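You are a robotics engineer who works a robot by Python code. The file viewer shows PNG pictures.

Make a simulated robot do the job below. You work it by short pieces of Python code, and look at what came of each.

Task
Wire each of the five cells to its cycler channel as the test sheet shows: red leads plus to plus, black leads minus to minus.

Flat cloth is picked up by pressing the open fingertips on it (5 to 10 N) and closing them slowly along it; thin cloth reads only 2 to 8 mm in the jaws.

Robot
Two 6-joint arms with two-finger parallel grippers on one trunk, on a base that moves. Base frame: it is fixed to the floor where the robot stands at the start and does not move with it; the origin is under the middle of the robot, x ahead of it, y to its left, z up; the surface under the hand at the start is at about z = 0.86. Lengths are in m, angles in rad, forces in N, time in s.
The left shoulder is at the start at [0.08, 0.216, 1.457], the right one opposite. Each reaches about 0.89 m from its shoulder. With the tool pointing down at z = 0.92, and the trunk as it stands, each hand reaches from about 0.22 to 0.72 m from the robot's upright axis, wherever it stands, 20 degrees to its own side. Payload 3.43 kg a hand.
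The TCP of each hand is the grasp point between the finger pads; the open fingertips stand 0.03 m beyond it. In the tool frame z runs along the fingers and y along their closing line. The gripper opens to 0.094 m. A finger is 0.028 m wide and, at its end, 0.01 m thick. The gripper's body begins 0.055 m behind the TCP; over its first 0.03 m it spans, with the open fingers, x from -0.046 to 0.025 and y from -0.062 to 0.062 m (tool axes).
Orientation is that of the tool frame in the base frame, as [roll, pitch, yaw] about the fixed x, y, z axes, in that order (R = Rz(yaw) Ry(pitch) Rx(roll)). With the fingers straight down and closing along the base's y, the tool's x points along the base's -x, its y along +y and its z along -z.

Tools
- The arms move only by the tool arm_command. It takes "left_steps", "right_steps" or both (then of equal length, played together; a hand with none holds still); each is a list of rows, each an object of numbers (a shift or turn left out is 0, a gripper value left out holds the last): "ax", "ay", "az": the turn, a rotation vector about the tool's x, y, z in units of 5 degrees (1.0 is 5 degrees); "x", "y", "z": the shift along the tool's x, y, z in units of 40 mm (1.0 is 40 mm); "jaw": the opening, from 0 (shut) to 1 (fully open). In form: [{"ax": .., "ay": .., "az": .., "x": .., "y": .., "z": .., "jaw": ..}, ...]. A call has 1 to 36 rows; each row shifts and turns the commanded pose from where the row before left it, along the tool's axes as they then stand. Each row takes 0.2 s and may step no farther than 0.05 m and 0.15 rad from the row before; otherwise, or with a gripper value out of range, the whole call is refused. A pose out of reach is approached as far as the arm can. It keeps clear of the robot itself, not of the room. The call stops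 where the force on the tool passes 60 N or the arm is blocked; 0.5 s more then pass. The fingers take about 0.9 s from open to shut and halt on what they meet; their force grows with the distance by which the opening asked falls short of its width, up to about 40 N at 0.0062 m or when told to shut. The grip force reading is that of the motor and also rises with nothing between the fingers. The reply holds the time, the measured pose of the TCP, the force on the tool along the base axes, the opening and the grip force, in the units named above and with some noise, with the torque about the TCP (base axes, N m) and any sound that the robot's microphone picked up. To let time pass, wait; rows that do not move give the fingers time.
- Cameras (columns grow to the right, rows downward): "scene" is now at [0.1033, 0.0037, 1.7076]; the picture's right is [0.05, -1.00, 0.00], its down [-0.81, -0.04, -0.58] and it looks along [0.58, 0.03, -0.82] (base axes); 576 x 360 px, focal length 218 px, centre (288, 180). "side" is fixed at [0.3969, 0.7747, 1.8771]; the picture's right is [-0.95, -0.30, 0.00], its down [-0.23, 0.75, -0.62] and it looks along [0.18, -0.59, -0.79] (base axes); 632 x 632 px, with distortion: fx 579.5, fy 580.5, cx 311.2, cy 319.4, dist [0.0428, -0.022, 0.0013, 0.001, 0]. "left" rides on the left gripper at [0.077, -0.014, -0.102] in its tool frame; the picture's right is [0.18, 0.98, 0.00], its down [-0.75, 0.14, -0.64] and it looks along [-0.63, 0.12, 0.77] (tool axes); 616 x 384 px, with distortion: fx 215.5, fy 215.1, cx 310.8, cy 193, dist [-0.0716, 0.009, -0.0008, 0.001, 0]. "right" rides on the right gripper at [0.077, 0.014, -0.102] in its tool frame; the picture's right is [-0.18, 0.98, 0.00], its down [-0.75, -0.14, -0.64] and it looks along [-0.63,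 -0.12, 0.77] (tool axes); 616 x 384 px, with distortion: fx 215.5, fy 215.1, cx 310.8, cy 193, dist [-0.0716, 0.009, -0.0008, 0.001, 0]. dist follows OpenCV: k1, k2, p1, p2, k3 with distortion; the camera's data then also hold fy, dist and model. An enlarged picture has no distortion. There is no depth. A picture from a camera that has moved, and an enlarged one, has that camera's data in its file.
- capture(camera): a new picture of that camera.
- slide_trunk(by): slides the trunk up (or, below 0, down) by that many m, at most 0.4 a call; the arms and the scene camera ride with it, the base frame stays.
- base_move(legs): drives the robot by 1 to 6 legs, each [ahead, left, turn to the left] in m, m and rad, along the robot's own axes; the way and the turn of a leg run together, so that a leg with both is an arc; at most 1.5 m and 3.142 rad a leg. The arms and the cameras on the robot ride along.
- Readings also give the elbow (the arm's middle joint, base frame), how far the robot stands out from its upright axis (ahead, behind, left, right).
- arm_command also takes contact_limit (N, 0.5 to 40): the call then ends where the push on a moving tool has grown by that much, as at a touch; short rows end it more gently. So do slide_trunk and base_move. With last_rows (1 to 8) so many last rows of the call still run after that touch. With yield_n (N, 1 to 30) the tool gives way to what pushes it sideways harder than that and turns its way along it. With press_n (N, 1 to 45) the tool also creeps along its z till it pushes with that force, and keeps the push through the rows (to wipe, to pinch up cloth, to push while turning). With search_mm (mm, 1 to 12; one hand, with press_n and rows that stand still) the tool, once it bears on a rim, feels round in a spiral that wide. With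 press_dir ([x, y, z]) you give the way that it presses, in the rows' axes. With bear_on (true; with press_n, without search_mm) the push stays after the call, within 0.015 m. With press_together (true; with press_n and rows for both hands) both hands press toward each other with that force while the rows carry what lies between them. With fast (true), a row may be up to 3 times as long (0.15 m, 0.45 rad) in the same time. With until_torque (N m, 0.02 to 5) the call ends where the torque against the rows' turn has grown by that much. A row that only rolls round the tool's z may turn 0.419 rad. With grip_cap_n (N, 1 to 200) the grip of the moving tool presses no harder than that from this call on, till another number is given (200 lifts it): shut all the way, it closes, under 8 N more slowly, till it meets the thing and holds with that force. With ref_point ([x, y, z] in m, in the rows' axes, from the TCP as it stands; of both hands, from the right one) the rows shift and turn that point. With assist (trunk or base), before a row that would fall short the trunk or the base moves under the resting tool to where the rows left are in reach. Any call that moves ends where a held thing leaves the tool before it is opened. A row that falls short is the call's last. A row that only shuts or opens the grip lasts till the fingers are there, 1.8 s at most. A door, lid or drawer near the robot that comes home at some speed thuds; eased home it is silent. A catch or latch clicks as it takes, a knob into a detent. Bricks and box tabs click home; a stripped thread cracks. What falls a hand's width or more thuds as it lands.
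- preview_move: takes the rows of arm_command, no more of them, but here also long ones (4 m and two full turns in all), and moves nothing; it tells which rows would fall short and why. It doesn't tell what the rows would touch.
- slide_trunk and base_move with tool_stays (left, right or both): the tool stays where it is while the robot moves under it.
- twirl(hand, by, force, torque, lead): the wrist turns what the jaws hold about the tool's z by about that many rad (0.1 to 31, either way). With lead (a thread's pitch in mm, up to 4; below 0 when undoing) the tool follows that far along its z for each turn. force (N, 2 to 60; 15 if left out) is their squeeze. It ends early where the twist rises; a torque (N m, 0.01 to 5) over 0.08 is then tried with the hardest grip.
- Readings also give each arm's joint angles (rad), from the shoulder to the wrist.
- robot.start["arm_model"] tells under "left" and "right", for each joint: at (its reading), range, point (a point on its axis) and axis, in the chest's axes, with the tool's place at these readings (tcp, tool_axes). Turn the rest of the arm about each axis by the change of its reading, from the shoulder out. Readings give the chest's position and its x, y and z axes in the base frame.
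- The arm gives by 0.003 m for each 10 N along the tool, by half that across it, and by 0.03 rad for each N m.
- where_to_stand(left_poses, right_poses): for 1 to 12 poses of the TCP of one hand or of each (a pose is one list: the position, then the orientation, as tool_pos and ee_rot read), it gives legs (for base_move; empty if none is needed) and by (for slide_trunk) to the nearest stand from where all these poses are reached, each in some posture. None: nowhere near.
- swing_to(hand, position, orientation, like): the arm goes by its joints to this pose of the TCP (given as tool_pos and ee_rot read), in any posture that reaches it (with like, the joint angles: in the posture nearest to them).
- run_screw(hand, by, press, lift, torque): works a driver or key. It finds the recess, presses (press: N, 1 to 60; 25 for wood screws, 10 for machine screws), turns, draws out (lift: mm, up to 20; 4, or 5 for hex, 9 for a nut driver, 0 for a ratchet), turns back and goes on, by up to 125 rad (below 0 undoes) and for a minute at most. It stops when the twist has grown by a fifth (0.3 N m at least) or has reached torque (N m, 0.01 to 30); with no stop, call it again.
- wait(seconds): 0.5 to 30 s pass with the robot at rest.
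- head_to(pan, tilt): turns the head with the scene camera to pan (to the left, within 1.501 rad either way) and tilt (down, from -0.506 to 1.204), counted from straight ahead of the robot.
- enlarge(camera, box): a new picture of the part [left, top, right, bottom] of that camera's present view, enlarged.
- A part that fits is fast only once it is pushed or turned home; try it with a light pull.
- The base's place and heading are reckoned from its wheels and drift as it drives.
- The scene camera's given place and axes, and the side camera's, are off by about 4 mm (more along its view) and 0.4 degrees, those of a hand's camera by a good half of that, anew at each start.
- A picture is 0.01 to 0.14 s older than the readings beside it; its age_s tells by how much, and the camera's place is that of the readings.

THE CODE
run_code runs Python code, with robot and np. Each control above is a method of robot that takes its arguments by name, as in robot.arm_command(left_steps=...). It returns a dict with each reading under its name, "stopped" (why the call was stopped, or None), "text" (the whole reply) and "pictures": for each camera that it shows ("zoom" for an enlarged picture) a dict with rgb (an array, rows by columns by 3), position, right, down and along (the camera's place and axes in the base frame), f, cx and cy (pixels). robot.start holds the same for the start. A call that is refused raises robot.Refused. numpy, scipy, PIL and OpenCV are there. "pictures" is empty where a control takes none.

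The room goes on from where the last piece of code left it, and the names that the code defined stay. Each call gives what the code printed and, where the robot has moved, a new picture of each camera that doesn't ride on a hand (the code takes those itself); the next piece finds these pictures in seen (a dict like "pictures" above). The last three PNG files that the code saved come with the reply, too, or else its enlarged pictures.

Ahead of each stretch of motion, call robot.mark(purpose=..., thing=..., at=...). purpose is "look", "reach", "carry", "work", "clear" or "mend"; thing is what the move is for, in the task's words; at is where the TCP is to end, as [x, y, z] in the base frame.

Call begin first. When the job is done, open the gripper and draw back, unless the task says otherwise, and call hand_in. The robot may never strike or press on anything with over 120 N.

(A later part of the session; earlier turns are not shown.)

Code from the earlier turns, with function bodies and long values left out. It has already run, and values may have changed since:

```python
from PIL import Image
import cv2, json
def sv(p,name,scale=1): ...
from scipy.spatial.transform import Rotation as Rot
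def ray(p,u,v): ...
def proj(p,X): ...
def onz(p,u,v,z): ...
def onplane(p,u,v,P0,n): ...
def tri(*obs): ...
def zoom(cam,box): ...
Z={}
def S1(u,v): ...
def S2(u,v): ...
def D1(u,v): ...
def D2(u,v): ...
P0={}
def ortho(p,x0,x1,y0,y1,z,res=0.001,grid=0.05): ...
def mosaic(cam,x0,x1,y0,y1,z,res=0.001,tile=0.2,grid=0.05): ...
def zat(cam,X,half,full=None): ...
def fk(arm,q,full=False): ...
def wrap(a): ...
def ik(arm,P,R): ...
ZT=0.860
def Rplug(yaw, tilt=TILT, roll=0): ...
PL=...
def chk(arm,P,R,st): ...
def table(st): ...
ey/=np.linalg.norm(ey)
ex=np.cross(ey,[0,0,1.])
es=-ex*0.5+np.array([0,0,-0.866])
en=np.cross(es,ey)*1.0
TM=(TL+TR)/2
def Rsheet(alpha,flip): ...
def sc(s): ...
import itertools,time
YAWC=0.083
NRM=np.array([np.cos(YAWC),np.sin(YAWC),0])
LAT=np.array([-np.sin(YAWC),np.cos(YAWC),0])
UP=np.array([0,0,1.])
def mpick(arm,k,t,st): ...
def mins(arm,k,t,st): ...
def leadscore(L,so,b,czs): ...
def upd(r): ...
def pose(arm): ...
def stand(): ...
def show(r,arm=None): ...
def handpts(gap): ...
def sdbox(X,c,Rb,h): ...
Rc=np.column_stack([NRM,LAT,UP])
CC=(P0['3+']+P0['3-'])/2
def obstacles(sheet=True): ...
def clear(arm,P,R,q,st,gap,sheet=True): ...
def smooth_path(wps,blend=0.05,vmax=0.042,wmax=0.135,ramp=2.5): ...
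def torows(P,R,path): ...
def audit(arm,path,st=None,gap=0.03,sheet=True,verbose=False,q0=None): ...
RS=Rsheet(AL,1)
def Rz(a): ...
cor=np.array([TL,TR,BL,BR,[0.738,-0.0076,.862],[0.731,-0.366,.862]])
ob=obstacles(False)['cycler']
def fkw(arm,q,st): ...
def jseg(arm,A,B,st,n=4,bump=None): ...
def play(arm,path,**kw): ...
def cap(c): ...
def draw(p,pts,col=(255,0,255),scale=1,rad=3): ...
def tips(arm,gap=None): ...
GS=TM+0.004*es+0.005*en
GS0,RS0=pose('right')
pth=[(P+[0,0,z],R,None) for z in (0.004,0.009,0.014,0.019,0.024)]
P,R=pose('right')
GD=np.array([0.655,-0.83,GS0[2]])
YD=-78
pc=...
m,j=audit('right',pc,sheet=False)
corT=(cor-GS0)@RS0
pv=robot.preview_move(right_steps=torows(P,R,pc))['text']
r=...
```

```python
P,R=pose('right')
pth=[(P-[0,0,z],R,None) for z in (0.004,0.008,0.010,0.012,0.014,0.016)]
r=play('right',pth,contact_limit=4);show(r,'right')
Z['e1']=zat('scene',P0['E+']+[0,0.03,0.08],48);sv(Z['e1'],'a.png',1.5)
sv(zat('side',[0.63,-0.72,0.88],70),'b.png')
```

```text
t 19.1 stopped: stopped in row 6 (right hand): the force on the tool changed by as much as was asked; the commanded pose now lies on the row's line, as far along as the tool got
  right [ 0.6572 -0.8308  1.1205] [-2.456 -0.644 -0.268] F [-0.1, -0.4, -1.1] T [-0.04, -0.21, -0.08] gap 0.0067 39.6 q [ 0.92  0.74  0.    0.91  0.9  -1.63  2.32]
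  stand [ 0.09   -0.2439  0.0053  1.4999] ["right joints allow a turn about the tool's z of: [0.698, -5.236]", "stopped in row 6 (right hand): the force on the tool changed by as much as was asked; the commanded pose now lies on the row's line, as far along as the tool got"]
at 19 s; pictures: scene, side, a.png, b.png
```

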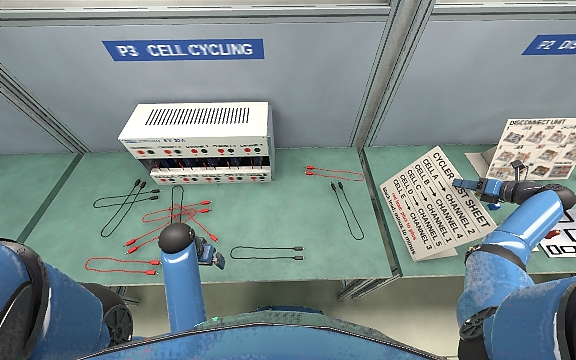

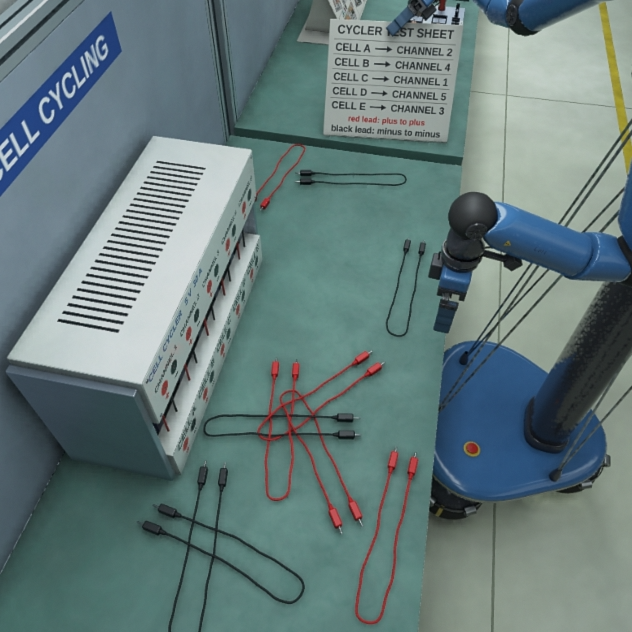

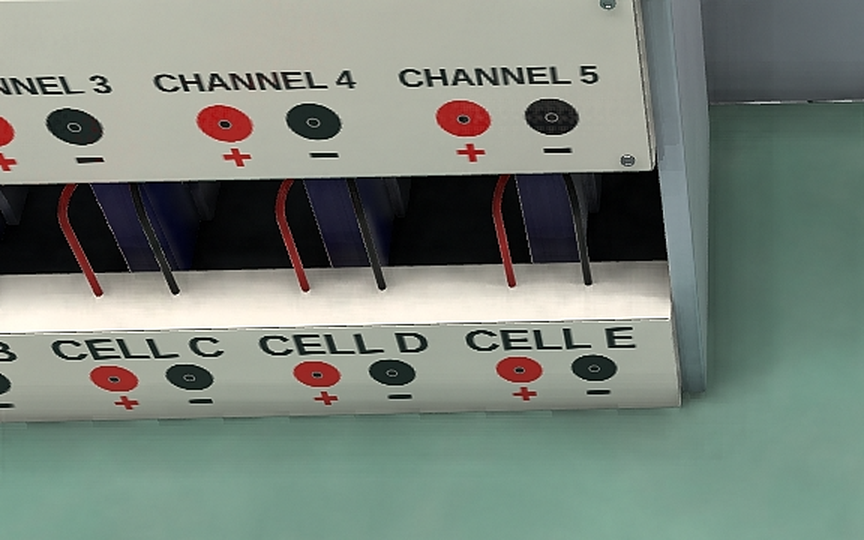

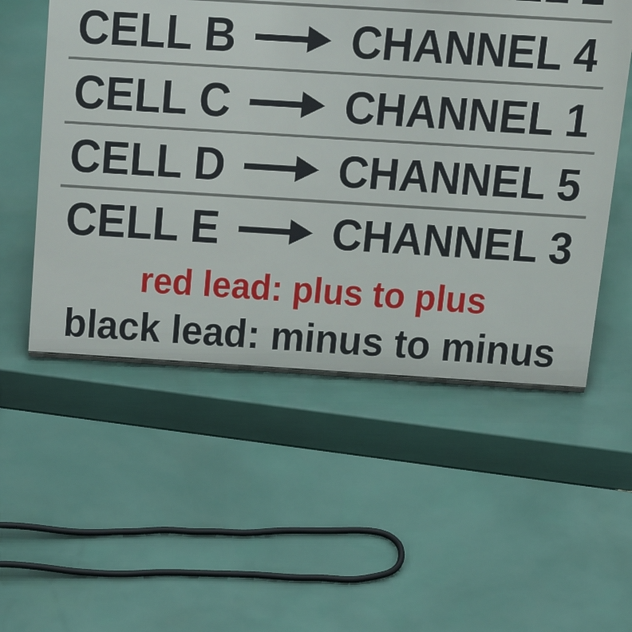

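```python
from scipy.optimize import least_squares,minimize
from scipy.ndimage import map_coordinates,gaussian_filter
def samp(p,X,img=None):
    uv=proj(p,X);img=p['rgb'] if img is None else img
    sh=uv.shape[:-1];uv=uv.reshape(-1,2)
    if img.ndim==2: return map_coordinates(img,[uv[:,1],uv[:,0]],order=1,mode='nearest').reshape(sh)
    return np.stack([map_coordinates(img[...,c].astype(float),[uv[:,1],uv[:,0]],order=1,mode='nearest') for c in range(3)],-1).reshape(sh+(3,))
RD=0.0124
def find_socket(p,X0,srch=0.008):
    """centre of the coloured disc, as a point in the panel's plane through X0; also its quality"""
    g=p['rgb'].astype(np.float32)[...,1];g=cv2.GaussianBlur(g,(0,0),0.8)
    th=np.linspace(0,2*np.pi,72,endpoint=False);U=np.cos(th)[:,None]*LAT+np.sin(th)[:,None]*UP
    best=(-1,)
    gr=np.arange(-srch,srch+1e-6,0.0007);A_,B_=np.meshgrid(gr,gr);C=X0+A_.reshape(-1,1)*LAT+B_.reshape(-1,1)*UP
    o=samp(p,C[:,None]+U*(RD+.0012),g);i=samp(p,C[:,None]+U*(RD-.0012),g)
    s=np.clip((o-i)/(o+i+1),0,0.35).mean(1);c=C[s.argmax()]
    for it in range(2):
        rr=np.arange(-0.002,0.00201,0.0001)+RD;pr=samp(p,c+U[:,None]*rr[:,None],g)
        lo=pr[:,:4].mean(1);hi=pr[:,-4:].mean(1);ok=(hi>1.35*lo+5)
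        if ok.sum()<20: return c,0,0,9
        ok&=(np.abs(hi-np.median(hi[ok]))<0.2*np.median(hi[ok]))
        fr=np.clip((pr-lo[:,None])/(hi-lo+1e-6)[:,None],0,1);re=rr[-1]+0.00005-fr.sum(1)*0.0001
        f=least_squares(lambda v:(re[ok]-v[2]-v[0]*np.cos(th[ok])-v[1]*np.sin(th[ok]))*1e3,[0,0,RD],loss='cauchy',f_scale=0.15)
        c=c+f.x[0]*LAT+f.x[1]*UP
    return c,int((np.abs(f.fun)<0.3).sum()),f.x[2],float(np.median(np.abs(f.fun)))
def look_sockets(cam,keys,PP,half=None,srch=0.008):
    full=cap(cam);H,W=full['rgb'].shape[:2];out={}
    for k in keys:
        X=PP[k];d=(X-full['position'])@full['along']
        if d<0.03: continue
        u,v=proj(full,X)
        if not(8<u<W-8 and 8<v<H-8): continue
        zz=zat(cam,X,half or max(W/16,full['f']*0.03/d*W/H),full)
        c,n,rad,res=find_socket(zz,X,srch)
        if n>=36: out[k]=(zz,proj(zz,c),c,n,rad,res)
    return out
OS={c:look_sockets(c,list(P0),P0) for c in('scene','side')}
for c in OS:
    for k,v in OS[c].items(): print(c,k,(v[2]-P0[k])*1e3,v[3],'%.2f %.2f'%(v[4]*1e3,v[5]))
```

```text
scene 1+ [ 0.1392 -1.6732  3.0325] 72 11.98 0.05
scene 1- [ 0.1072 -1.2885  2.9649] 72 12.02 0.06
scene 2+ [ 0.0844 -1.0147  3.1954] 72 11.97 0.03
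scene 2- [ 0.0737 -0.8865  2.979 ] 72 12.01 0.05
scene 3+ [ 0.0585 -0.7036  2.8123] 72 12.01 0.06
scene 3- [ 0.047  -0.5654  2.6692] 72 11.99 0.05
scene 4+ [ 0.0496 -0.5961  2.7407] 72 12.00 0.04
scene 4- [ 0.0316 -0.3801  2.8734] 72 11.99 0.05
scene 5+ [ 0.0063 -0.0757  2.8687] 72 12.02 0.06
scene 5- [-0.0447  0.5378  2.9019] 72 11.91 0.05
scene A+ [ 0.1423 -1.71    4.8087] 71 12.03 0.07
scene A- [ 0.1135 -1.364   4.3399] 72 12.05 0.06
scene B+ [ 0.0976 -1.1737  4.4551] 72 12.02 0.05
scene B- [ 0.0952 -1.1443  4.632 ] 72 12.04 0.07
scene C+ [ 0.0936 -1.1256  4.6329] 72 12.07 0.05
scene C- [ 0.0688 -0.8273  4.4531] 72 12.05 0.05
scene D+ [ 0.0335 -0.4023  4.3584] 72 12.06 0.05
scene D- [ 0.0082 -0.0985  3.6288] 72 12.05 0.04
scene E+ [ 0.0299 -0.3594  4.5393] 72 12.06 0.03
scene E- [-0.0199  0.2396  4.1655] 69 11.99 0.04
side 1+ [ 0.0132 -0.1586 -3.1519] 72 12.06 0.03
side 1- [ 0.0252 -0.3024 -3.0886] 72 12.10 0.04
side 2+ [ 0.0577 -0.694  -2.7727] 72 12.04 0.02
side 2- [ 0.0546 -0.6566 -2.8518] 72 12.09 0.04
side 3+ [ 0.0756 -0.909  -2.9151] 72 12.08 0.04
side 3- [ 0.0985 -1.1842 -3.0227] 72 12.05 0.04
side 4+ [ 0.0829 -0.9959 -2.6911] 72 12.07 0.03
side 4- [ 0.0973 -1.1697 -2.5051] 72 12.05 0.03
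side 5+ [ 0.0591 -0.7102 -2.1901] 72 12.06 0.04
side 5- [ 0.0806 -0.9685 -2.4098] 72 12.01 0.02
side A+ [ 0.0593 -0.7124 -4.4258] 72 12.07 0.03
side A- [ 0.054  -0.6489 -4.623 ] 72 12.08 0.04
side B+ [ 0.0886 -1.0656 -4.4126] 72 12.07 0.03
side B- [ 0.0627 -0.7532 -3.9039] 72 12.13 0.03
side C+ [ 0.0608 -0.7303 -3.4338] 72 12.13 0.03
side C- [ 0.0694 -0.8345 -3.5723] 72 12.12 0.04
side D+ [ 0.1286 -1.5454 -3.9487] 72 12.15 0.04
side D- [ 0.1147 -1.3783 -4.4463] 72 12.13 0.03
side E+ [ 0.0612 -0.7362 -2.6499] 72 12.14 0.05
side E- [ 0.0655 -0.7871 -2.9579] 72 12.05 0.05
at 19 s; pictures: 256_zoom.png, 257_zoom.png, 258_zoom.png
```

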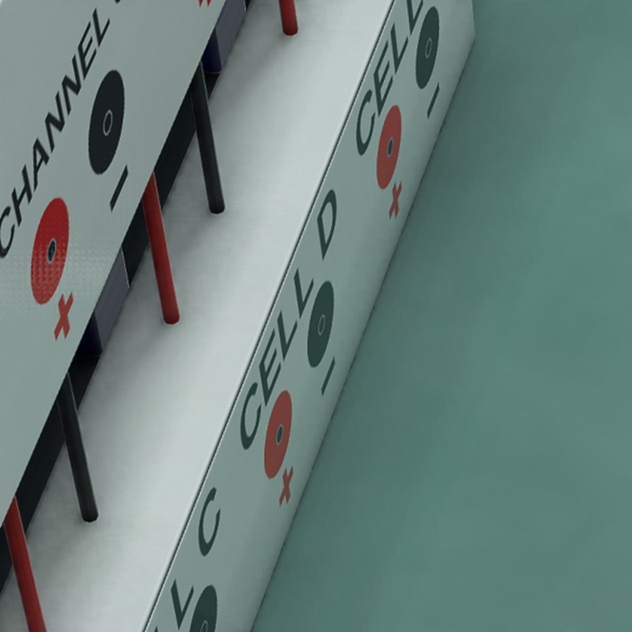

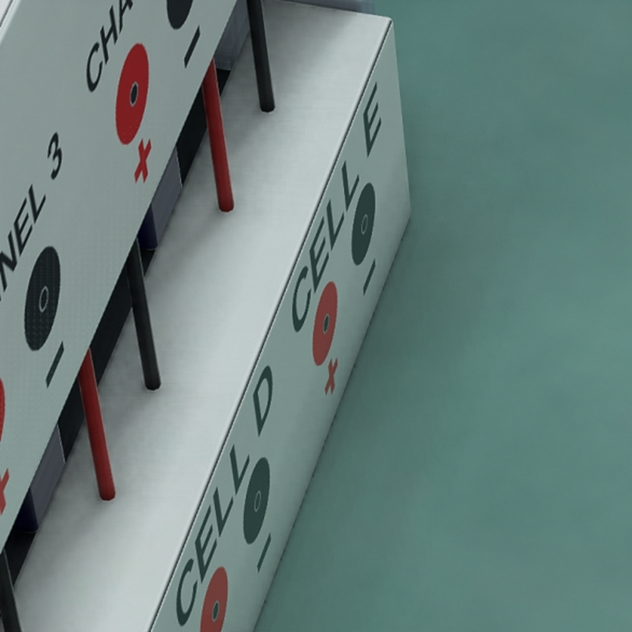

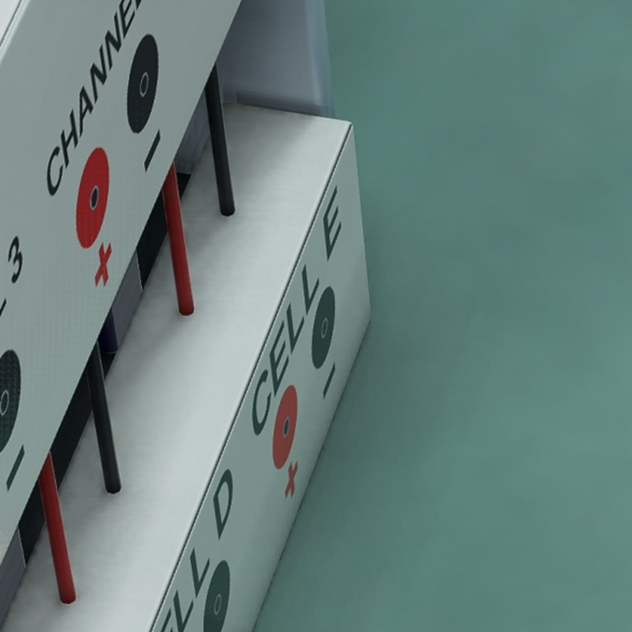

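```python
def blank(): Image.new('RGB',(8,8)).save('a.png')
KEYS=[c+s for c in '12345ABCDE' for s in '+-']
def gridpts(g):
    x,y,z,psi,dz,p=g;n=np.array([np.cos(psi),np.sin(psi),0]);l=np.array([-np.sin(psi),np.cos(psi),0]);out={}
    for k in KEYS:
        i='12345'.find(k[0]);up=i>=0
        if not up: i='ABCDE'.find(k[0])
        out[k]=np.array([x,y,z+dz*up])+l*((2-i)*p+(0.02 if k[1]=='+' else -0.02))
    return out
def camR(p): 
    M=np.column_stack([p['right'],p['down'],p['along']]);U,_,V=np.linalg.svd(M);return U@V
def meta(p): return {k:v for k,v in p.items() if k!='rgb'}
OBS=[]   # (camera, stand index, picture data, unit ray in camera axes, socket key)
def addobs(cam,si,p,uv,k,w=1):
    o,d=ray(p,*uv);c=camR(p).T@d;OBS.append((cam,si,np.array(p['position'],float),camR(p),c[:2]/c[2],k,w))
for z_,ks in((Z['s1'],['1+','1-','2+','2-','3+','3-','A+','A-','B+','B-','C+','C-']),(Z['s2'],['4+','4-','5+','5-','D+','D-'])):
    for k in ks:
        c,n,rad,res=find_socket(z_,P0[k]);addobs('scene',0,z_,proj(z_,c),k)
for k,v in OS['scene'].items(): addobs('scene',1,v[0],v[1],k)
for k,v in OS['side'].items(): addobs('side',0,v[0],v[1],k)
BA=dict(g=np.array([.7785,.1532,.9013,.083,.195,.1075]),cam={c:np.zeros(6) for c in('scene','side','left','right')},st={0:np.zeros(3),1:np.zeros(3)})
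PRI={'scene':(.004,.004,.006,.007),'side':(.004,.004,.006,.007),'left':(.0024,.0024,.0035,.004),'right':(.0024,.0024,.0035,.004)}
PIV=np.array([.78,.15,0])
def w2o(X,s): return (np.asarray(X)-PIV)@Rot.from_euler('z',s[2]).as_matrix().T+PIV+[s[0],s[1],0]
def o2w(X,s): return (np.asarray(X)-PIV-[s[0],s[1],0])@Rot.from_euler('z',s[2]).as_matrix()+PIV
EXTRA=[]
def runba(verbose=True):
    cams=list(BA['cam']);sts=[s for s in BA['st'] if s!=0]
    def unpack(v):
        return v[:6],{c:v[6+6*i:12+6*i] for i,c in enumerate(cams)},{0:np.zeros(3),**{s:v[30+3*i:33+3*i] for i,s in enumerate(sts)}}
    cam_i=np.array([cams.index(o[0]) for o in OBS]);pos=np.array([o[2] for o in OBS]);Rs=np.array([o[3] for o in OBS]);xy=np.array([o[4] for o in OBS]);ws=np.array([o[6] for o in OBS])
    sig=np.array([1.5e-4 if o[0] in('scene','side') else 1.2e-3 for o in OBS])/ws
    def f(v):
        g,ce,se=unpack(v);G=gridpts(g);Go={s:dict(zip(KEYS,w2o([G[k] for k in KEYS],se[s]))) for s in se}
        X=np.array([Go[o[1]][o[5]] for o in OBS]);E=np.array([ce[c] for c in cams]);Re=Rot.from_rotvec(E[:,3:]).as_matrix()
        c=np.einsum('nji,nj->ni',Rs,X-pos)-E[cam_i,:3];c=np.einsum('nji,nj->ni',Re[cam_i],c)
        r=[((c[:,:2]/c[:,2:]-xy)/sig[:,None]).ravel()]
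        for cn in cams: p=PRI[cn];r.append(ce[cn]/np.array([p[0],p[1],p[2],p[3],p[3],p[3]]))
        for s in sts: r.append(se[s]/[.008,.008,.01])
        for e in EXTRA: r.append(np.atleast_1d(e(g,ce,se)))
        return np.concatenate(r)
    v0=np.r_[BA['g'],np.concatenate([BA['cam'][c] for c in cams]),np.concatenate([BA['st'][s] for s in sts])]
    o=least_squares(f,v0,x_scale=1e-3,loss='soft_l1',f_scale=2.5);BA['g'],BA['cam'],BA['st']=unpack(o.x)
    rr=o.fun[:2*len(OBS)].reshape(-1,2)
    if verbose:
        sd=np.sqrt(np.diag(np.linalg.inv(o.jac.T@o.jac)))
        print('grid',BA['g'],'sd',sd[:6]*1e3)
        for i,c in enumerate(cams): print(c,BA['cam'][c]*1e3,'rms',np.sqrt((rr[cam_i==i]**2).mean()) if (cam_i==i).any() else '')
        print({s:v*1e3 for s,v in BA['st'].items()})
runba();blank()
```

```text
grid [0.778  0.1542 0.9023 0.0842 0.1944 0.1077] sd [3.3255 3.7835 3.8612 4.0885 0.2611 0.1091]
scene [ 0.375   0.3769 -1.8101 -1.2599 -1.849  -0.6692] rms 0.2080994367285886
side [-0.8368  0.3933  0.5468  1.102  -0.0214  0.0651] rms 0.22512331731913185
left [ 0. -0. -0.  0.  0. -0.] rms 
right [ 0.  0. -0.  0.  0. -0.] rms 
{0: array([0., 0., 0.]), 1: array([ 0.4517,  1.4137, -0.0072])}
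at 19 s; pictures: a.png
```

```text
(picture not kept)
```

```python
CUR={'si':1}
def fix(p,cam):
    R=camR(p);e=BA['cam'][cam];pos=np.array(p['position'])+R@e[:3];R=R@Rot.from_rotvec(e[3:]).as_matrix()
    if cam=='side':
        s=BA['st'][CUR['si']];pos=w2o(pos,s);R=Rot.from_euler('z',s[2]).as_matrix()@R
    q=dict(p);q.update(position=pos,right=R[:,0],down=R[:,1],along=R[:,2],raw=meta(p));return q
def refresh():
    global PS,NRM,LAT,YAWC,Rc,CC
    s=BA['st'][CUR['si']];G=gridpts(BA['g']);PS={k:w2o(G[k],s) for k in KEYS};YAWC=BA['g'][3]+s[2]
    NRM=np.array([np.cos(YAWC),np.sin(YAWC),0]);LAT=np.array([-np.sin(YAWC),np.cos(YAWC),0]);Rc=np.column_stack([NRM,LAT,UP]);CC=(PS['3+']+PS['3-'])/2
refresh()
def fcap(cam): return fix(cap(cam),cam)
def fz(cam,X,size):
    """corrected enlarged picture about X, at least size (m) from its middle to its top"""
    full=fcap(cam);H,W=full['rgb'].shape[:2];d=(np.array(X)-full['position'])@full['along']
    half=min(W/2-1,max(W/20,full['f']*size/d*W/H))
    return fix(zat(cam,X,half,full),cam)
_s=np.array([[a,b,c] for a in(-1,0,1) for b in(-1,0,1) for c in(-1,0,1) if(a,b,c)!=(0,0,0)],float);_s/=np.linalg.norm(_s,axis=1)[:,None]
BODY=np.array([np.array([a*.014,b*.005,c*.005])+s*.002 for a in(-1,1) for b in(-1,1) for c in(-1,1) for s in _s if s@[a,b,c]>0.5])
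_t=np.linspace(0,2*np.pi,12,endpoint=False)
PIN=np.array([[x,r*np.cos(t),r*np.sin(t)] for x,r in((.016,.0015),(.0285,.0015),(.0296,.001),(.030,.0002)) for t in _t])
REL=np.array([[x,r*np.cos(t),r*np.sin(t)] for x,r in((-.016,.0042),(-.026,.003)) for t in _t])
def plugmask(p):
    f=cv2.GaussianBlur(p['rgb'].astype(np.float32),(0,0),1.0);r=(f[...,1]-f[...,0])/(f[...,1]+f[...,0]+4)
    return r,f
def sil(p,c,Rp,parts=(BODY,REL)):
    H,W=p['rgb'].shape[:2];m=np.zeros((H,W),np.uint8)
    for M in parts:
        uv=proj(p,M@Rp.T+c);h=cv2.convexHull(np.round(uv*16).astype(np.int32));cv2.fillConvexPoly(m,h,255,cv2.LINE_AA,4)
    return m
def plugscore_img(p,red):
    r,f=plugmask(p);t=np.median(r[r>0.06]) if (r>0.06).any() else 0.15
    if red: m=np.clip((t-r)/(t+0.35),0,1)
    else: m=np.clip((t-r)/(t-0.03),0,1)*(r>-0.15)
    return (m-0.5).astype(np.float32)
def fit_plug(ps,x,y,yaw,red,z=None,srch=0.006,freez=False,asr=8):
    z=ZT+0.007 if z is None else z
    Ms=[plugscore_img(p,red) for p in ps]
    area=[sil(p,np.array([x,y,z]),Rz(np.degrees(yaw))).sum()/255+1 for p in ps]
    def f(v):
        c=np.array([v[0]*1e-3,v[1]*1e-3,v[3]*1e-3 if freez else z]);Rp=Rz(v[2])
        return -sum(float((sil(p,c,Rp)*M).sum())/255/a for p,M,a in zip(ps,Ms,area))/len(ps)*2
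    g=np.arange(-srch,srch+1e-6,0.003)*1e3;y0=np.degrees(yaw)
    v=min(([x*1e3+a,y*1e3+b,y0+c]+([z*1e3] if freez else []) for a in g for b in g for c in(-asr,0,asr)),key=f);v=np.array(v)
    for stp in(1.5,.5):
        o=minimize(f,v,method='Nelder-Mead',options=dict(initial_simplex=np.vstack([v,v+np.diag([stp,stp,2*stp,stp][:len(v)])]),xatol=.03,fatol=1e-4));v=o.x
    return np.array([v[0]*1e-3,v[1]*1e-3,v[3]*1e-3 if freez else z]),np.radians(v[2]),-o.fun
def outline(p,c,Rp,scale=1,col=(255,255,0)):
    im=cv2.resize(p['rgb'],None,fx=scale,fy=scale,interpolation=cv2.INTER_CUBIC) if scale!=1 else p['rgb'].copy()
    for M in(BODY,PIN,REL):
        uv=(proj(p,M@Rp.T+c)+.5)*scale-.5;h=cv2.convexHull(np.round(uv*16).astype(np.int32));cv2.polylines(im,[h],True,col,1,cv2.LINE_AA,4)
    return im
def crop(im,uv,half,out=None):
    M=np.float32([[1,0,half-uv[0]],[0,1,half-uv[1]]]);c=cv2.warpAffine(im,M,(int(2*half),int(2*half)))
    return cv2.resize(c,(out,out),interpolation=cv2.INTER_AREA if out<2*half else cv2.INTER_CUBIC) if out else c
t0=time.time();PLW={};tiles=[];zs=[]
for k,(x,y,a) in PL.items():
    X=np.array([x,y,.868]);ps=[fz('side',X,.04),fz('scene',X,.04)]
    c,yw,s=fit_plug(ps,x,y,np.radians(a),k[0]=='R',z=.869,freez=True)
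    PLW[k]=(o2w(c,BA['st'][1]),yw);print(k,c,round(np.degrees(yw),1),round(s,2))
    if s>0.75: zs.append(c[2])
    tiles.append(np.vstack([crop(outline(p,c,Rz(np.degrees(yw))),proj(p,c),p['f']*.035/np.linalg.norm(c-p['position']),140) for p in ps]))
print(np.median(zs),time.time()-t0)
sv(np.vstack([np.hstack(tiles[:10]),np.hstack(tiles[10:])]),'a.png')
```

```text
K1a [0.7584 0.5349 0.8696] -4.4 0.28
K1b [0.7456 0.5019 0.8714] -2.3 0.27
K2a [0.7147 0.4254 0.8696] -76.6 0.22
K2b [0.6791 0.4173 0.8691] -73.2 0.25
K3a [0.4851 0.2715 0.8748] -166.0 0.54
K3b [0.498  0.2361 0.8719] -169.7 0.54
K4a [ 0.479  -0.266   0.8692] -85.9 0.3
K4b [ 0.4422 -0.268   0.8685] -87.3 0.33
K5a [ 0.7895 -0.426   0.8683] 14.5 0.15
K5b [ 0.8003 -0.4612  0.8691] 13.7 0.18
R1a [0.6659 0.1698 0.8694] -75.1 0.87
R1b [0.6241 0.1616 0.8715] -77.9 0.85
R2a [0.502  0.089  0.8693] -124.5 0.88
R2b [0.4705 0.1088 0.8692] -125.4 0.08
R3a [0.4639 0.427  0.8696] 128.8 0.86
R3b [0.4344 0.404  0.8696] 129.3 0.86
R4a [0.3909 0.2937 0.8698] -90.3 0.89
R4b [0.3539 0.2939 0.8698] -90.5 0.89
R5a [ 0.8626 -0.3081  0.8698] 84.7 0.86
R5b [ 0.897  -0.3112  0.8727] 85.3 0.26
0.8696879969119099 79.69888854026794
at 19 s; pictures: a.png
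```

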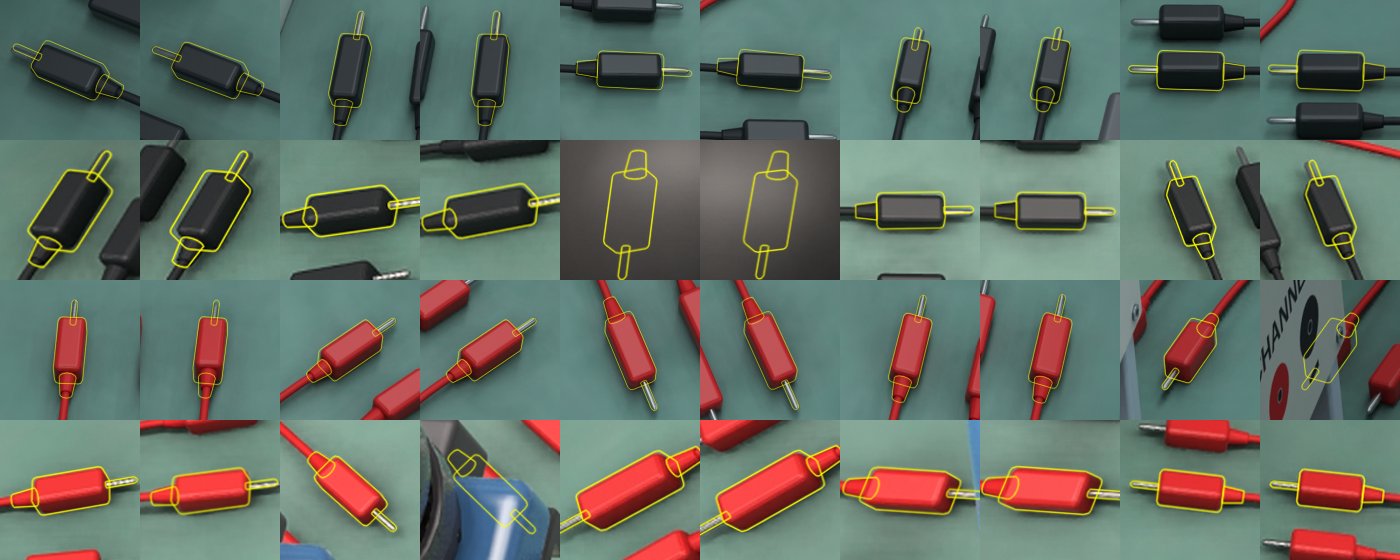

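```python
def plugscore_img(p,red):
    f=cv2.GaussianBlur(p['rgb'].astype(np.float32),(0,0),1.0);r=(2*f[...,1]-f[...,0]-f[...,2])/(f.sum(-1)+6)
    t=np.median(r[r>0.07]) if (r>0.07).any() else 0.15
    rd=(f[...,0]-f[...,1])/(f[...,0]+f[...,1]+4)
    if red: m=np.clip((rd+0.15)/0.5,0,1)
    else: m=np.clip((t-r)/(t+0.0),0,1)*(rd<0.15)
    return (m-0.5).astype(np.float32)
ZT=0.8625
for k in PL: PL[k]=(PLW[k][0][0],PLW[k][0][1],np.degrees(PLW[k][1]))
P0=gridpts(BA['g'])
def job(arm,pk,sk,b,czs,ts=(15,20,25,30)):
    return max((round(float(min(mpick(arm,pk,t,(*b,cz)),mins(arm,sk,t,(*b,cz)))),2),t,cz) for t in ts for cz in czs)
JR=[('right','R5b','E+'),('right','K5b','E-'),('left','K4a','D-'),('left','R1a','D+'),('left','R1b','5+'),('left','K4b','5-'),('left','R2a','C+'),('right','K3b','C-'),('left','K3b','C-'),('right','R5a','3+'),('right','K5a','3-')]
for b in [(0.19,-0.12,0.3),(0.19,-0.08,0.3),(0.19,-0.05,0.3),(0.2,-0.06,0.2),(0.18,-0.06,0.38)]:
    print(b)
    for cz in (1.38,1.42,1.46,1.5): print('  ',cz,' '.join('%s>%s %5.2f/%d'%(pk,sk,*job(a,pk,sk,b,[cz])[:2]) for a,pk,sk in JR))
JL=[('left','K2b','B-'),('left','R3a','B+'),('left','K2a','4-'),('left','R3b','4+'),('left','K1b','A-'),('left','R4a','A+'),('left','K1a','2-'),('left','R4b','2+'),('left','K3a','1-'),('left','R2b','1+')]
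for b in [(0.12,0.1,0.083),(0.09,0.12,0.083),(0.12,0.15,0.2),(0.15,0.1,0.3),(0.1,0.05,0.083)]:
    print(b)
    for cz in (1.42,1.46,1.5): print('  ',cz,' '.join('%s>%s %5.2f/%d'%(pk,sk,*job(a,pk,sk,b,[cz])[:2]) for a,pk,sk in JL))
```

```text
(0.19, -0.12, 0.3)
   1.38 R5b>E+  0.28/30 K5b>E-  0.46/30 K4a>D-  0.44/30 R1a>D+  0.10/30 R1b>5+  0.04/30 K4b>5-  0.11/30 R2a>C+ -0.21/15 K3b>C-  0.19/15 K3b>C- -0.29/15 R5a>3+  0.13/30 K5a>3-  0.08/30
   1.42 R5b>E+  0.25/15 K5b>E-  0.57/30 K4a>D-  0.56/30 R1a>D+  0.21/30 R1b>5+  0.14/30 K4b>5-  0.20/30 R2a>C+ -0.09/15 K3b>C-  0.06/15 K3b>C- -0.17/15 R5a>3+  0.21/30 K5a>3-  0.17/30
   1.46 R5b>E+  0.09/15 K5b>E-  0.69/30 K4a>D-  0.67/30 R1a>D+  0.31/30 R1b>5+  0.24/30 K4b>5-  0.30/30 R2a>C+  0.04/15 K3b>C- -9.00/30 K3b>C- -0.05/15 R5a>3+  0.24/25 K5a>3-  0.26/30
   1.5 R5b>E+ -9.00/30 K5b>E-  0.77/30 K4a>D-  0.62/30 R1a>D+  0.42/25 R1b>5+  0.36/30 K4b>5-  0.41/30 R2a>C+  0.16/15 K3b>C- -9.00/30 K3b>C-  0.05/15 R5a>3+  0.13/15 K5a>3-  0.36/30
(0.19, -0.08, 0.3)
   1.38 R5b>E+  0.26/25 K5b>E-  0.45/30 K4a>D-  0.48/30 R1a>D+  0.13/30 R1b>5+  0.07/30 K4b>5-  0.13/30 R2a>C+ -0.18/15 K3b>C-  0.08/30 K3b>C- -0.30/15 R5a>3+  0.08/30 K5a>3-  0.03/30
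   1.42 R5b>E+  0.21/15 K5b>E-  0.56/30 K4a>D-  0.59/30 R1a>D+  0.23/30 R1b>5+  0.17/30 K4b>5-  0.22/30 R2a>C+ -0.06/15 K3b>C-  0.20/20 K3b>C- -0.18/15 R5a>3+  0.16/30 K5a>3-  0.12/30
   1.46 R5b>E+  0.04/15 K5b>E-  0.68/30 K4a>D-  0.71/30 R1a>D+  0.34/30 R1b>5+  0.28/30 K4b>5-  0.32/30 R2a>C+  0.06/15 K3b>C-  0.15/15 K3b>C- -0.06/15 R5a>3+  0.18/25 K5a>3-  0.22/30
   1.5 R5b>E+ -9.00/30 K5b>E-  0.66/30 K4a>D-  0.56/30 R1a>D+  0.45/30 R1b>5+  0.39/30 K4b>5-  0.42/30 R2a>C+  0.18/15 K3b>C- -9.00/30 K3b>C- -0.05/15 R5a>3+  0.09/15 K5a>3-  0.32/30
(0.19, -0.05, 0.3)
   1.38 R5b>E+  0.25/20 K5b>E-  0.45/30 K4a>D-  0.51/30 R1a>D+  0.15/30 R1b>5+  0.10/30 K4b>5-  0.15/30 R2a>C+ -0.16/15 K3b>C-  0.01/15 K3b>C- -0.31/15 R5a>3+  0.04/30 K5a>3-  0.00/30
   1.42 R5b>E+  0.16/15 K5b>E-  0.56/30 K4a>D-  0.63/30 R1a>D+  0.26/30 R1b>5+  0.20/30 K4b>5-  0.24/30 R2a>C+ -0.04/15 K3b>C-  0.13/15 K3b>C- -0.18/15 R5a>3+  0.13/30 K5a>3-  0.10/30
   1.46 R5b>E+ -9.00/30 K5b>E-  0.67/30 K4a>D-  0.68/30 R1a>D+  0.36/30 R1b>5+  0.31/30 K4b>5-  0.33/30 R2a>C+  0.08/15 K3b>C-  0.25/15 K3b>C- -0.13/20 R5a>3+  0.12/25 K5a>3-  0.20/30
   1.5 R5b>E+ -9.00/30 K5b>E-  0.57/30 K4a>D-  0.50/30 R1a>D+  0.48/30 R1b>5+  0.41/30 K4b>5-  0.43/30 R2a>C+  0.20/15 K3b>C-  0.14/15 K3b>C- -0.13/15 R5a>3+  0.05/15 K5a>3-  0.30/30
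(0.2, -0.06, 0.2)
   1.38 R5b>E+  0.26/15 K5b>E-  0.46/30 K4a>D-  0.50/30 R1a>D+  0.11/30 R1b>5+  0.05/30 K4b>5-  0.08/30 R2a>C+ -0.18/15 K3b>C-  0.07/30 K3b>C- -0.32/15 R5a>3+  0.08/30 K5a>3-  0.04/30
   1.42 R5b>E+  0.14/15 K5b>E-  0.57/30 K4a>D-  0.62/30 R1a>D+  0.21/30 R1b>5+  0.15/30 K4b>5-  0.17/30 R2a>C+ -0.05/15 K3b>C-  0.19/15 K3b>C- -0.19/15 R5a>3+  0.17/30 K5a>3-  0.13/30
   1.46 R5b>E+ -9.00/30 K5b>E-  0.68/30 K4a>D-  0.73/30 R1a>D+  0.32/30 R1b>5+  0.25/30 K4b>5-  0.27/30 R2a>C+  0.08/15 K3b>C-  0.17/15 K3b>C- -0.08/15 R5a>3+  0.15/20 K5a>3-  0.23/30
   1.5 R5b>E+ -9.00/30 K5b>E-  0.60/30 K4a>D-  0.71/30 R1a>D+  0.43/30 R1b>5+  0.36/30 K4b>5-  0.37/30 R2a>C+  0.20/15 K3b>C- -9.00/30 K3b>C- -0.08/25 R5a>3+  0.03/15 K5a>3-  0.33/30
(0.18, -0.06, 0.38)
   1.38 R5b>E+  0.24/20 K5b>E-  0.44/30 K4a>D-  0.50/30 R1a>D+  0.18/30 R1b>5+  0.12/30 K4b>5-  0.20/30 R2a>C+ -0.16/15 K3b>C-  0.01/15 K3b>C- -0.29/15 R5a>3+  0.03/30 K5a>3- -0.01/30
   1.42 R5b>E+  0.19/15 K5b>E-  0.55/30 K4a>D-  0.62/30 R1a>D+  0.29/30 R1b>5+  0.22/30 K4b>5-  0.29/30 R2a>C+ -0.04/15 K3b>C-  0.12/15 K3b>C- -0.17/15 R5a>3+  0.12/30 K5a>3-  0.09/30
   1.46 R5b>E+  0.02/15 K5b>E-  0.66/30 K4a>D-  0.54/30 R1a>D+  0.40/30 R1b>5+  0.33/30 K4b>5-  0.38/30 R2a>C+  0.08/15 K3b>C-  0.25/15 K3b>C- -0.12/20 R5a>3+  0.14/25 K5a>3-  0.19/30
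   1.5 R5b>E+ -9.00/30 K5b>E-  0.58/30 K4a>D-  0.35/30 R1a>D+  0.38/25 R1b>5+  0.44/30 K4b>5-  0.48/30 R2a>C+  0.20/15 K3b>C-  0.17/15 K3b>C- -0.12/25 R5a>3+  0.07/15 K5a>3-  0.29/30
(0.12, 0.1, 0.083)
   1.42 K2b>B-  0.26/30 R3a>B+ -0.05/15 K2a>4-  0.27/30 R3b>4+ -0.06/15 K1b>A-  0.71/30 R4a>A+  0.08/15 K1a>2-  0.17/30 R4b>2+  0.05/25 K3a>1- -0.17/15 R2b>1+  0.05/30
   1.46 K2b>B-  0.37/30 R3a>B+  0.08/15 K2a>4-  0.23/15 R3b>4+  0.06/15 K1b>A-  0.52/30 R4a>A+  0.21/15 K1a>2-  0.28/30 R4b>2+  0.16/25 K3a>1- -0.04/15 R2b>1+  0.16/25
   1.5 K2b>B-  0.31/15 R3a>B+  0.20/15 K2a>4-  0.06/15 R3b>4+  0.18/15 K1b>A-  0.31/30 R4a>A+  0.33/15 K1a>2-  0.15/30 R4b>2+  0.28/25 K3a>1-  0.08/15 R2b>1+  0.27/25
(0.09, 0.12, 0.083)
   1.42 K2b>B-  0.32/30 R3a>B+ -0.06/15 K2a>4-  0.25/15 R3b>4+ -0.08/15 K1b>A-  0.58/30 R4a>A+  0.09/15 K1a>2-  0.22/30 R4b>2+  0.08/25 K3a>1- -0.14/15 R2b>1+  0.08/30
   1.46 K2b>B-  0.33/20 R3a>B+  0.06/15 K2a>4-  0.08/15 R3b>4+  0.04/15 K1b>A-  0.39/30 R4a>A+  0.21/15 K1a>2-  0.23/30 R4b>2+  0.20/25 K3a>1- -0.02/15 R2b>1+  0.19/25
   1.5 K2b>B-  0.16/15 R3a>B+  0.19/15 K2a>4- -9.00/30 R3b>4+  0.17/15 K1b>A-  0.19/30 R4a>A+  0.32/20 K1a>2-  0.03/30 R4b>2+  0.31/25 K3a>1-  0.10/15 R2b>1+  0.30/30
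(0.12, 0.15, 0.2)
   1.42 K2b>B-  0.33/30 R3a>B+ -0.08/15 K2a>4-  0.27/25 R3b>4+ -0.10/15 K1b>A-  0.67/30 R4a>A+  0.14/25 K1a>2-  0.22/30 R4b>2+  0.15/30 K3a>1- -0.13/15 R2b>1+  0.13/30
   1.46 K2b>B-  0.40/20 R3a>B+  0.04/15 K2a>4-  0.14/20 R3b>4+  0.02/15 K1b>A-  0.48/30 R4a>A+  0.26/25 K1a>2-  0.32/30 R4b>2+  0.26/30 K3a>1- -0.01/15 R2b>1+  0.23/30
   1.5 K2b>B-  0.22/20 R3a>B+  0.16/15 K2a>4- -9.00/30 R3b>4+  0.14/15 K1b>A-  0.27/30 R4a>A+  0.38/20 K1a>2-  0.13/30 R4b>2+  0.36/30 K3a>1-  0.12/15 R2b>1+  0.34/30
(0.15, 0.1, 0.3)
   1.42 K2b>B-  0.30/30 R3a>B+ -0.05/15 K2a>4-  0.24/20 R3b>4+ -0.07/15 K1b>A-  0.62/30 R4a>A+  0.08/15 K1a>2-  0.20/30 R4b>2+  0.06/25 K3a>1- -0.15/15 R2b>1+  0.06/30
   1.46 K2b>B-  0.39/15 R3a>B+  0.07/15 K2a>4-  0.13/15 R3b>4+  0.05/15 K1b>A-  0.43/30 R4a>A+  0.21/15 K1a>2-  0.26/30 R4b>2+  0.18/25 K3a>1- -0.03/15 R2b>1+  0.17/30
   1.5 K2b>B-  0.21/15 R3a>B+  0.19/15 K2a>4- -9.00/30 R3b>4+  0.17/15 K1b>A-  0.23/30 R4a>A+  0.33/15 K1a>2-  0.06/30 R4b>2+  0.29/25 K3a>1-  0.09/15 R2b>1+  0.29/25
(0.1, 0.05, 0.083)
   1.42 K2b>B-  0.29/30 R3a>B+ -0.01/15 K2a>4-  0.13/15 R3b>4+ -0.03/15 K1b>A-  0.46/30 R4a>A+  0.01/15 K1a>2-  0.20/30 R4b>2+ -0.02/20 K3a>1- -0.17/15 R2b>1+  0.00/20
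   1.46 K2b>B-  0.27/15 R3a>B+  0.11/15 K2a>4-  0.00/15 R3b>4+  0.09/15 K1b>A-  0.27/30 R4a>A+  0.14/15 K1a>2-  0.09/30 R4b>2+  0.10/20 K3a>1- -0.04/15 R2b>1+  0.12/20
   1.5 K2b>B-  0.08/15 R3a>B+  0.23/15 K2a>4- -9.00/30 R3b>4+  0.22/15 K1b>A-  0.08/30 R4a>A+  0.26/15 K1a>2- -9.00/30 R4b>2+  0.22/20 K3a>1-  0.08/15 R2b>1+  0.24/20
at 19 s; pictures: none, as the robot has not moved
```

```python
def play2(pl,pr,**kw):
    n=max(len(pl),len(pr));out={}
    for arm,p in(('left',pl),('right',pr)):
        rows=torows(*pose(arm),p);out[arm]=rows+[{'x':0.0}]*(n-len(rows))
    for i in range(0,n,36):
        r=upd(robot.arm_command(left_steps=out['left'][i:i+36],right_steps=out['right'][i:i+36],**kw))
        if r['stopped']: break
    return r
GD0,RD0=pose('right');SHEET={'c':np.array([GD0[0],GD0[1],0])+Rz(YD)@((TM-GS0)*[1,1,0]),'yaw':np.arctan2(ex[1],ex[0])+np.radians(YD)}
STR=(0.19,-0.08,0.3,1.425);st=stand()
qL=chk('left',np.array([0.50,0.27,1.0]),Rplug(np.radians(-75),np.radians(30)),STR);print(qL)
PLp=fkw('left',qL[0],st);A=(*pose('left'),1);B=(*PLp,.28)
pl=smooth_path([A]+jseg('left',A,B,st,4)+[B]);audit('left',pl)
Pup=GD0+Rz(YD)@(-0.075*es-0.02*ey);Pup2=GD0+Rz(YD)@(-0.085*es-0.02*ey)+[-0.04,0.04,0.0]
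pr=smooth_path([(GD0,RD0,.4),(Pup,RD0,.4),(Pup2,RD0,.28)],vmax=0.03);audit('right',pr)
qR=chk('right',Pup2,RD0,st)[0]
for t in np.linspace(0,1,5):
    s_=np.array(st)+(np.array([*STR[:3],st[3]])-st)*t;Pq,Rq=fkw('right',qR,s_);print(Pq);audit('right',[(Pq,Rq,.3)],tuple(s_))
# arc leg that ends at the stand
def leg_to(x,y,h):
    s=stand();d=Rz(-np.degrees(s[2]))@np.array([x-s[0],y-s[1],0]);th=h-s[2]
    if abs(th)<1e-4: return [float(d[0]),float(d[1]),0.]
    V=np.array([[np.sin(th),-(1-np.cos(th))],[1-np.cos(th),np.sin(th)]])/th
    a=np.linalg.solve(V,d[:2]);return [float(a[0]),float(a[1]),float(th)]
print(leg_to(*STR[:3]))
print(robot.preview_move(left_steps=torows(*pose('left'),pl))['text'],robot.preview_move(right_steps=torows(*pose('right'),pr))['text'])
blank()
```

```text
(array([ 0.3808,  0.0354,  0.    ,  2.0131,  0.5945, -2.188 , -1.6728]), np.float64(-0.18087343532729427), np.float64(0.2560183341611869))
  rows 15 joint margin -0.18 (14, array([ 0.38,  0.04,  0.  ,  2.01,  0.59, -2.19, -1.67])) reach 0.256 jump 0.11 {}
  rows 7 joint margin 0.14 (6, array([ 1.  ,  0.69,  0.  ,  1.25,  0.96, -1.86,  2.51])) reach 0.039 jump 0.17 {'sheet/fing': (0.012, 1), 'sheet/body': (0.009, 0)}
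[ 0.6057 -0.8366  1.1941]
  rows 1 joint margin 0.14 (0, array([ 1.  ,  0.69,  0.  ,  1.24,  0.96, -1.86,  2.51])) reach 0.088 jump 0.00 {'sheet/fing': (0.028, 0), 'sheet/body': (0.065, 0)}
[ 0.6729 -0.7561  1.1941]
  rows 1 joint margin 0.14 (0, array([ 1.  ,  0.69,  0.  ,  1.24,  0.96, -1.86,  2.51])) reach 0.088 jump 0.00 {'sheet/fing': (0.064, 0), 'sheet/body': (0.041, 0)}
[ 0.7371 -0.6725  1.1941]
  rows 1 joint margin 0.14 (0, array([ 1.  ,  0.69,  0.  ,  1.24,  0.96, -1.86,  2.51])) reach 0.088 jump 0.00 {}
[ 0.7981 -0.5862  1.1941]
  rows 1 joint margin 0.14 (0, array([ 1.  ,  0.69,  0.  ,  1.24,  0.96, -1.86,  2.51])) reach 0.088 jump 0.00 {}
[ 0.8556 -0.4974  1.1941]
  rows 1 joint margin 0.14 (0, array([ 1.  ,  0.69,  0.  ,  1.24,  0.96, -1.86,  2.51])) reach 0.088 jump 0.00 {}
[0.12420841899599137, 0.14732085011318266, 0.29470004962483026]
left hand would fall short: row 4, 6, 8, 10, 12, 14 (row 4: joint 5 at its end (1 is at the shoulder); short by 0.012 m and 0.14 rad; no clear posture reaches the last pose from here; it does with the base 0.141 m ahead and 0.141 to the left; it does with the tool turned by [0.175, -0.175, 0.087] rad about the base axes; with assist the robot looks for a place from which the rows are in reach) every row is in reach
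at 19 s; pictures: scene, side, a.png
```

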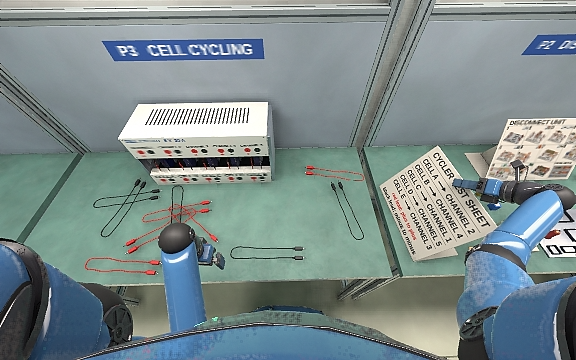

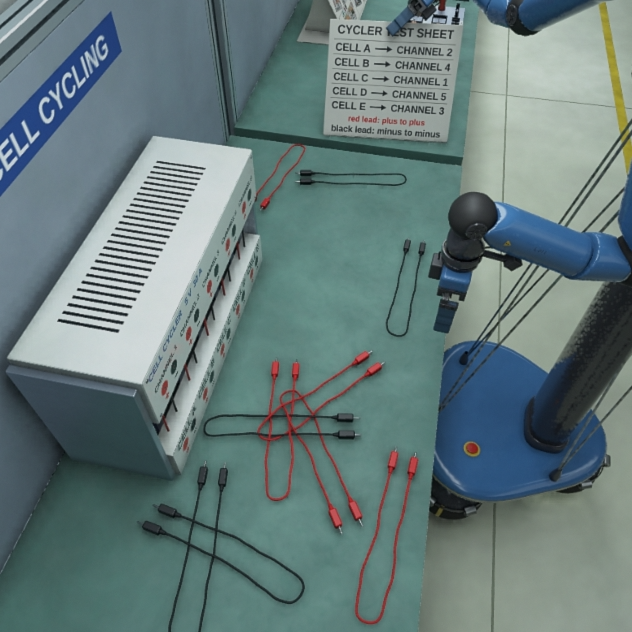

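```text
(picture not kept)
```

```python
Pup2=GD0+Rz(YD)@(-0.09*es-0.02*ey)+[-0.025,0.035,0.0]
pr=smooth_path([(GD0,RD0,.4),(Pup,RD0,.4),(Pup2,RD0,.3)],vmax=0.03);audit('right',pr)
robot.mark(purpose='clear',thing='test sheet',at=[float(v) for v in Pup2])
r=upd(robot.arm_command(right_steps=[{'jaw':0.4}]));show(r,'right')
r=play('right',pr);show(r,'right')
LOG=[]
def logcam(arm):
    p=cap(arm);LOG.append((arm,np.array(p['position']),camR(p),*pose(arm)));return p
logcam('right');logcam('left')
if not r['stopped']:
    robot.mark(purpose='reach',thing='black lead for cell E',at=[0.80,-0.465,0.895])
    r=upd(robot.base_move(legs=[leg_to(*STR[:3])]));show(r)
    r=upd(robot.slide_trunk(by=STR[3]-stand()[3]));show(r)
blank()
```

```text
rows 6 joint margin 0.17 (5, array([ 0.99,  0.74,  0.  ,  1.17,  0.95, -1.84,  2.49])) reach 0.039 jump 0.13 {'sheet/fing': (0.012, 1), 'sheet/body': (0.01, 0)}
t 20.6 stopped: None
  right [ 0.6577 -0.831   1.12  ] [-2.459 -0.644 -0.267] F [-0.7, 0.3, -1.0] T [0.02, 0.03, -0.02] gap 0.0377 0.0 q [ 0.92  0.75  0.    0.9   0.9  -1.63  2.32]
  stand [ 0.0899 -0.2434  0.0053  1.4999] ["right joints allow a turn about the tool's z of: [0.698, -5.236]"]
t 22.8 stopped: None
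  right [ 0.6197 -0.8443  1.1983] [-2.461 -0.642 -0.264] F [0.0, 0.8, 0.4] T [0.05, 0.01, 0.03] gap 0.0285 0.0 q [ 0.99  0.73  0.    1.17  0.94 -1.84  2.49]
  stand [ 0.0897 -0.2437  0.0053  1.5005] ["right joints allow a turn about the tool's z of: [0.524, -5.411]"]
t 24.7 stopped: None
  left [0.3683 0.2585 1.0465] [ 3.137  0.002 -2.844] F [-0.5, -0.7, -0.4] T [0.02, -0.02, -0.01] gap 0.0942 0.1 q [ 0.3  -0.38  0.    2.38  0.   -2.   -0.3 ]
  right [ 0.8684 -0.5092  1.1987] [-2.456 -0.646  0.026] F [-0.2, 0.6, 0.3] T [0.02, -0.02, -0.01] gap 0.0285 0.1 q [ 0.99  0.73  0.    1.17  0.94 -1.84  2.49]
  stand [ 0.1847 -0.0891  0.2988  1.5007] []
t 26.2 stopped: None
  left [0.3703 0.2612 0.9699] [ 3.141  0.    -2.843] F [0.1, -0.3, 0.4] T [-0.01, 0.0, -0.01] gap 0.0942 0.1 q [ 0.3  -0.38  0.    2.38  0.   -2.   -0.3 ]
  right [ 0.8694 -0.5045  1.1215] [-2.462 -0.643  0.03 ] F [0.5, 0.4, 0.5] T [-0.02, 0.0, 0.02] gap 0.0285 0.0 q [ 0.99  0.74  0.    1.17  0.94 -1.84  2.49]
  stand [ 0.1885 -0.0826  0.2988  1.4247] []
at 26 s; pictures: scene, side, a.png
```

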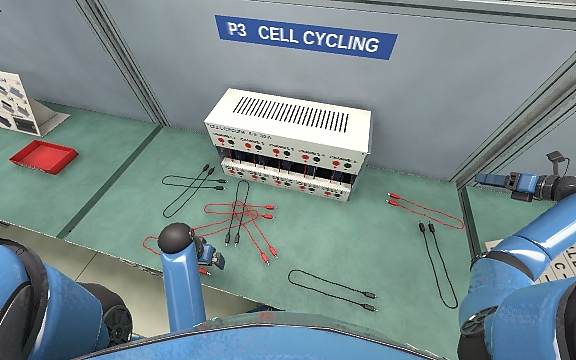

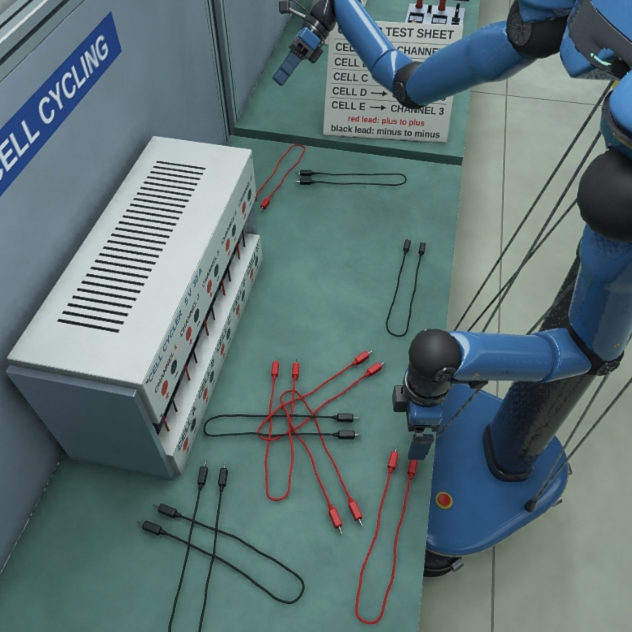

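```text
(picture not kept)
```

```python
def relocate(new=False,cams=('scene',),srch=0.008,keys=None):
    if new:
        si=max(BA['st'])+1;BA['st'][si]=BA['st'][CUR['si']].copy();CUR['si']=si;refresh()
    for cam in cams:
        n=0
        for k in (keys or KEYS):
            full=fcap(cam);X=PS[k];d=(X-full['position'])@full['along'];H,W=full['rgb'].shape[:2]
            if d<0.05: continue
            c=camR(full).T@(X-full['position'])
            if abs(c[0]/c[2])>1.3 or abs(c[1]/c[2])>0.8: continue
            zz=fz(cam,X,0.028);c,m,rad,res=find_socket(zz,X,srch)
            if m>=45 and abs(rad-0.012)<0.0005:
                addobs(cam,CUR['si'],zz['raw'],proj(zz,c),k);n+=1
        print(cam,n,'sockets')
    runba();refresh()
RD=0.012
relocate(True,('scene','right','left'),0.012)
logcam('right');logcam('left')
for a in('left','right'):
    L=[(o[4].T@(o[1]-o[3]),o[4].T@o[2]) for o in LOG if o[0]==a]
    print(a,np.array([x[0] for x in L]),Rot.from_matrix([x[1] for x in L]).as_rotvec())
sv(draw(fcap('right'),list(PS.values()),scale=1.5),'a.png')
```

```text
scene 20 sockets
right 0 sockets
left 2 sockets
grid [0.7794 0.1553 0.9012 0.0855 0.1944 0.1077] sd [2.7681 2.8029 2.7823 3.5988 0.1809 0.0876]
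scene [ 0.373  -0.2231 -0.1449 -1.2183 -2.7213 -1.719 ] rms 0.33567783596120043
side [-1.603   1.5008  0.9604  1.1651 -0.8122 -0.9047] rms 0.22761239930230226
left [-0.2861 -0.2322 -1.5025  0.0988 -1.3864  0.1545] rms 0.20927319995483556
right [-0.  0. -0.  0. -0.  0.] rms 
{0: array([0., 0., 0.]), 1: array([0.1042, 1.3754, 0.0167]), 2: array([-1.8361,  1.8608,  0.7362])}
left [[ 0.077  -0.0145 -0.1008]
 [ 0.0768 -0.0144 -0.1028]] [[-0.58   -0.4829  1.3254]
 [-0.58   -0.4827  1.3244]]
right [[ 0.0765  0.0137 -0.1022]
 [ 0.0777  0.0128 -0.1029]] [[-0.5071 -0.608   1.6776]
 [-0.5073 -0.6089  1.6769]]
at 26 s; pictures: a.png
```

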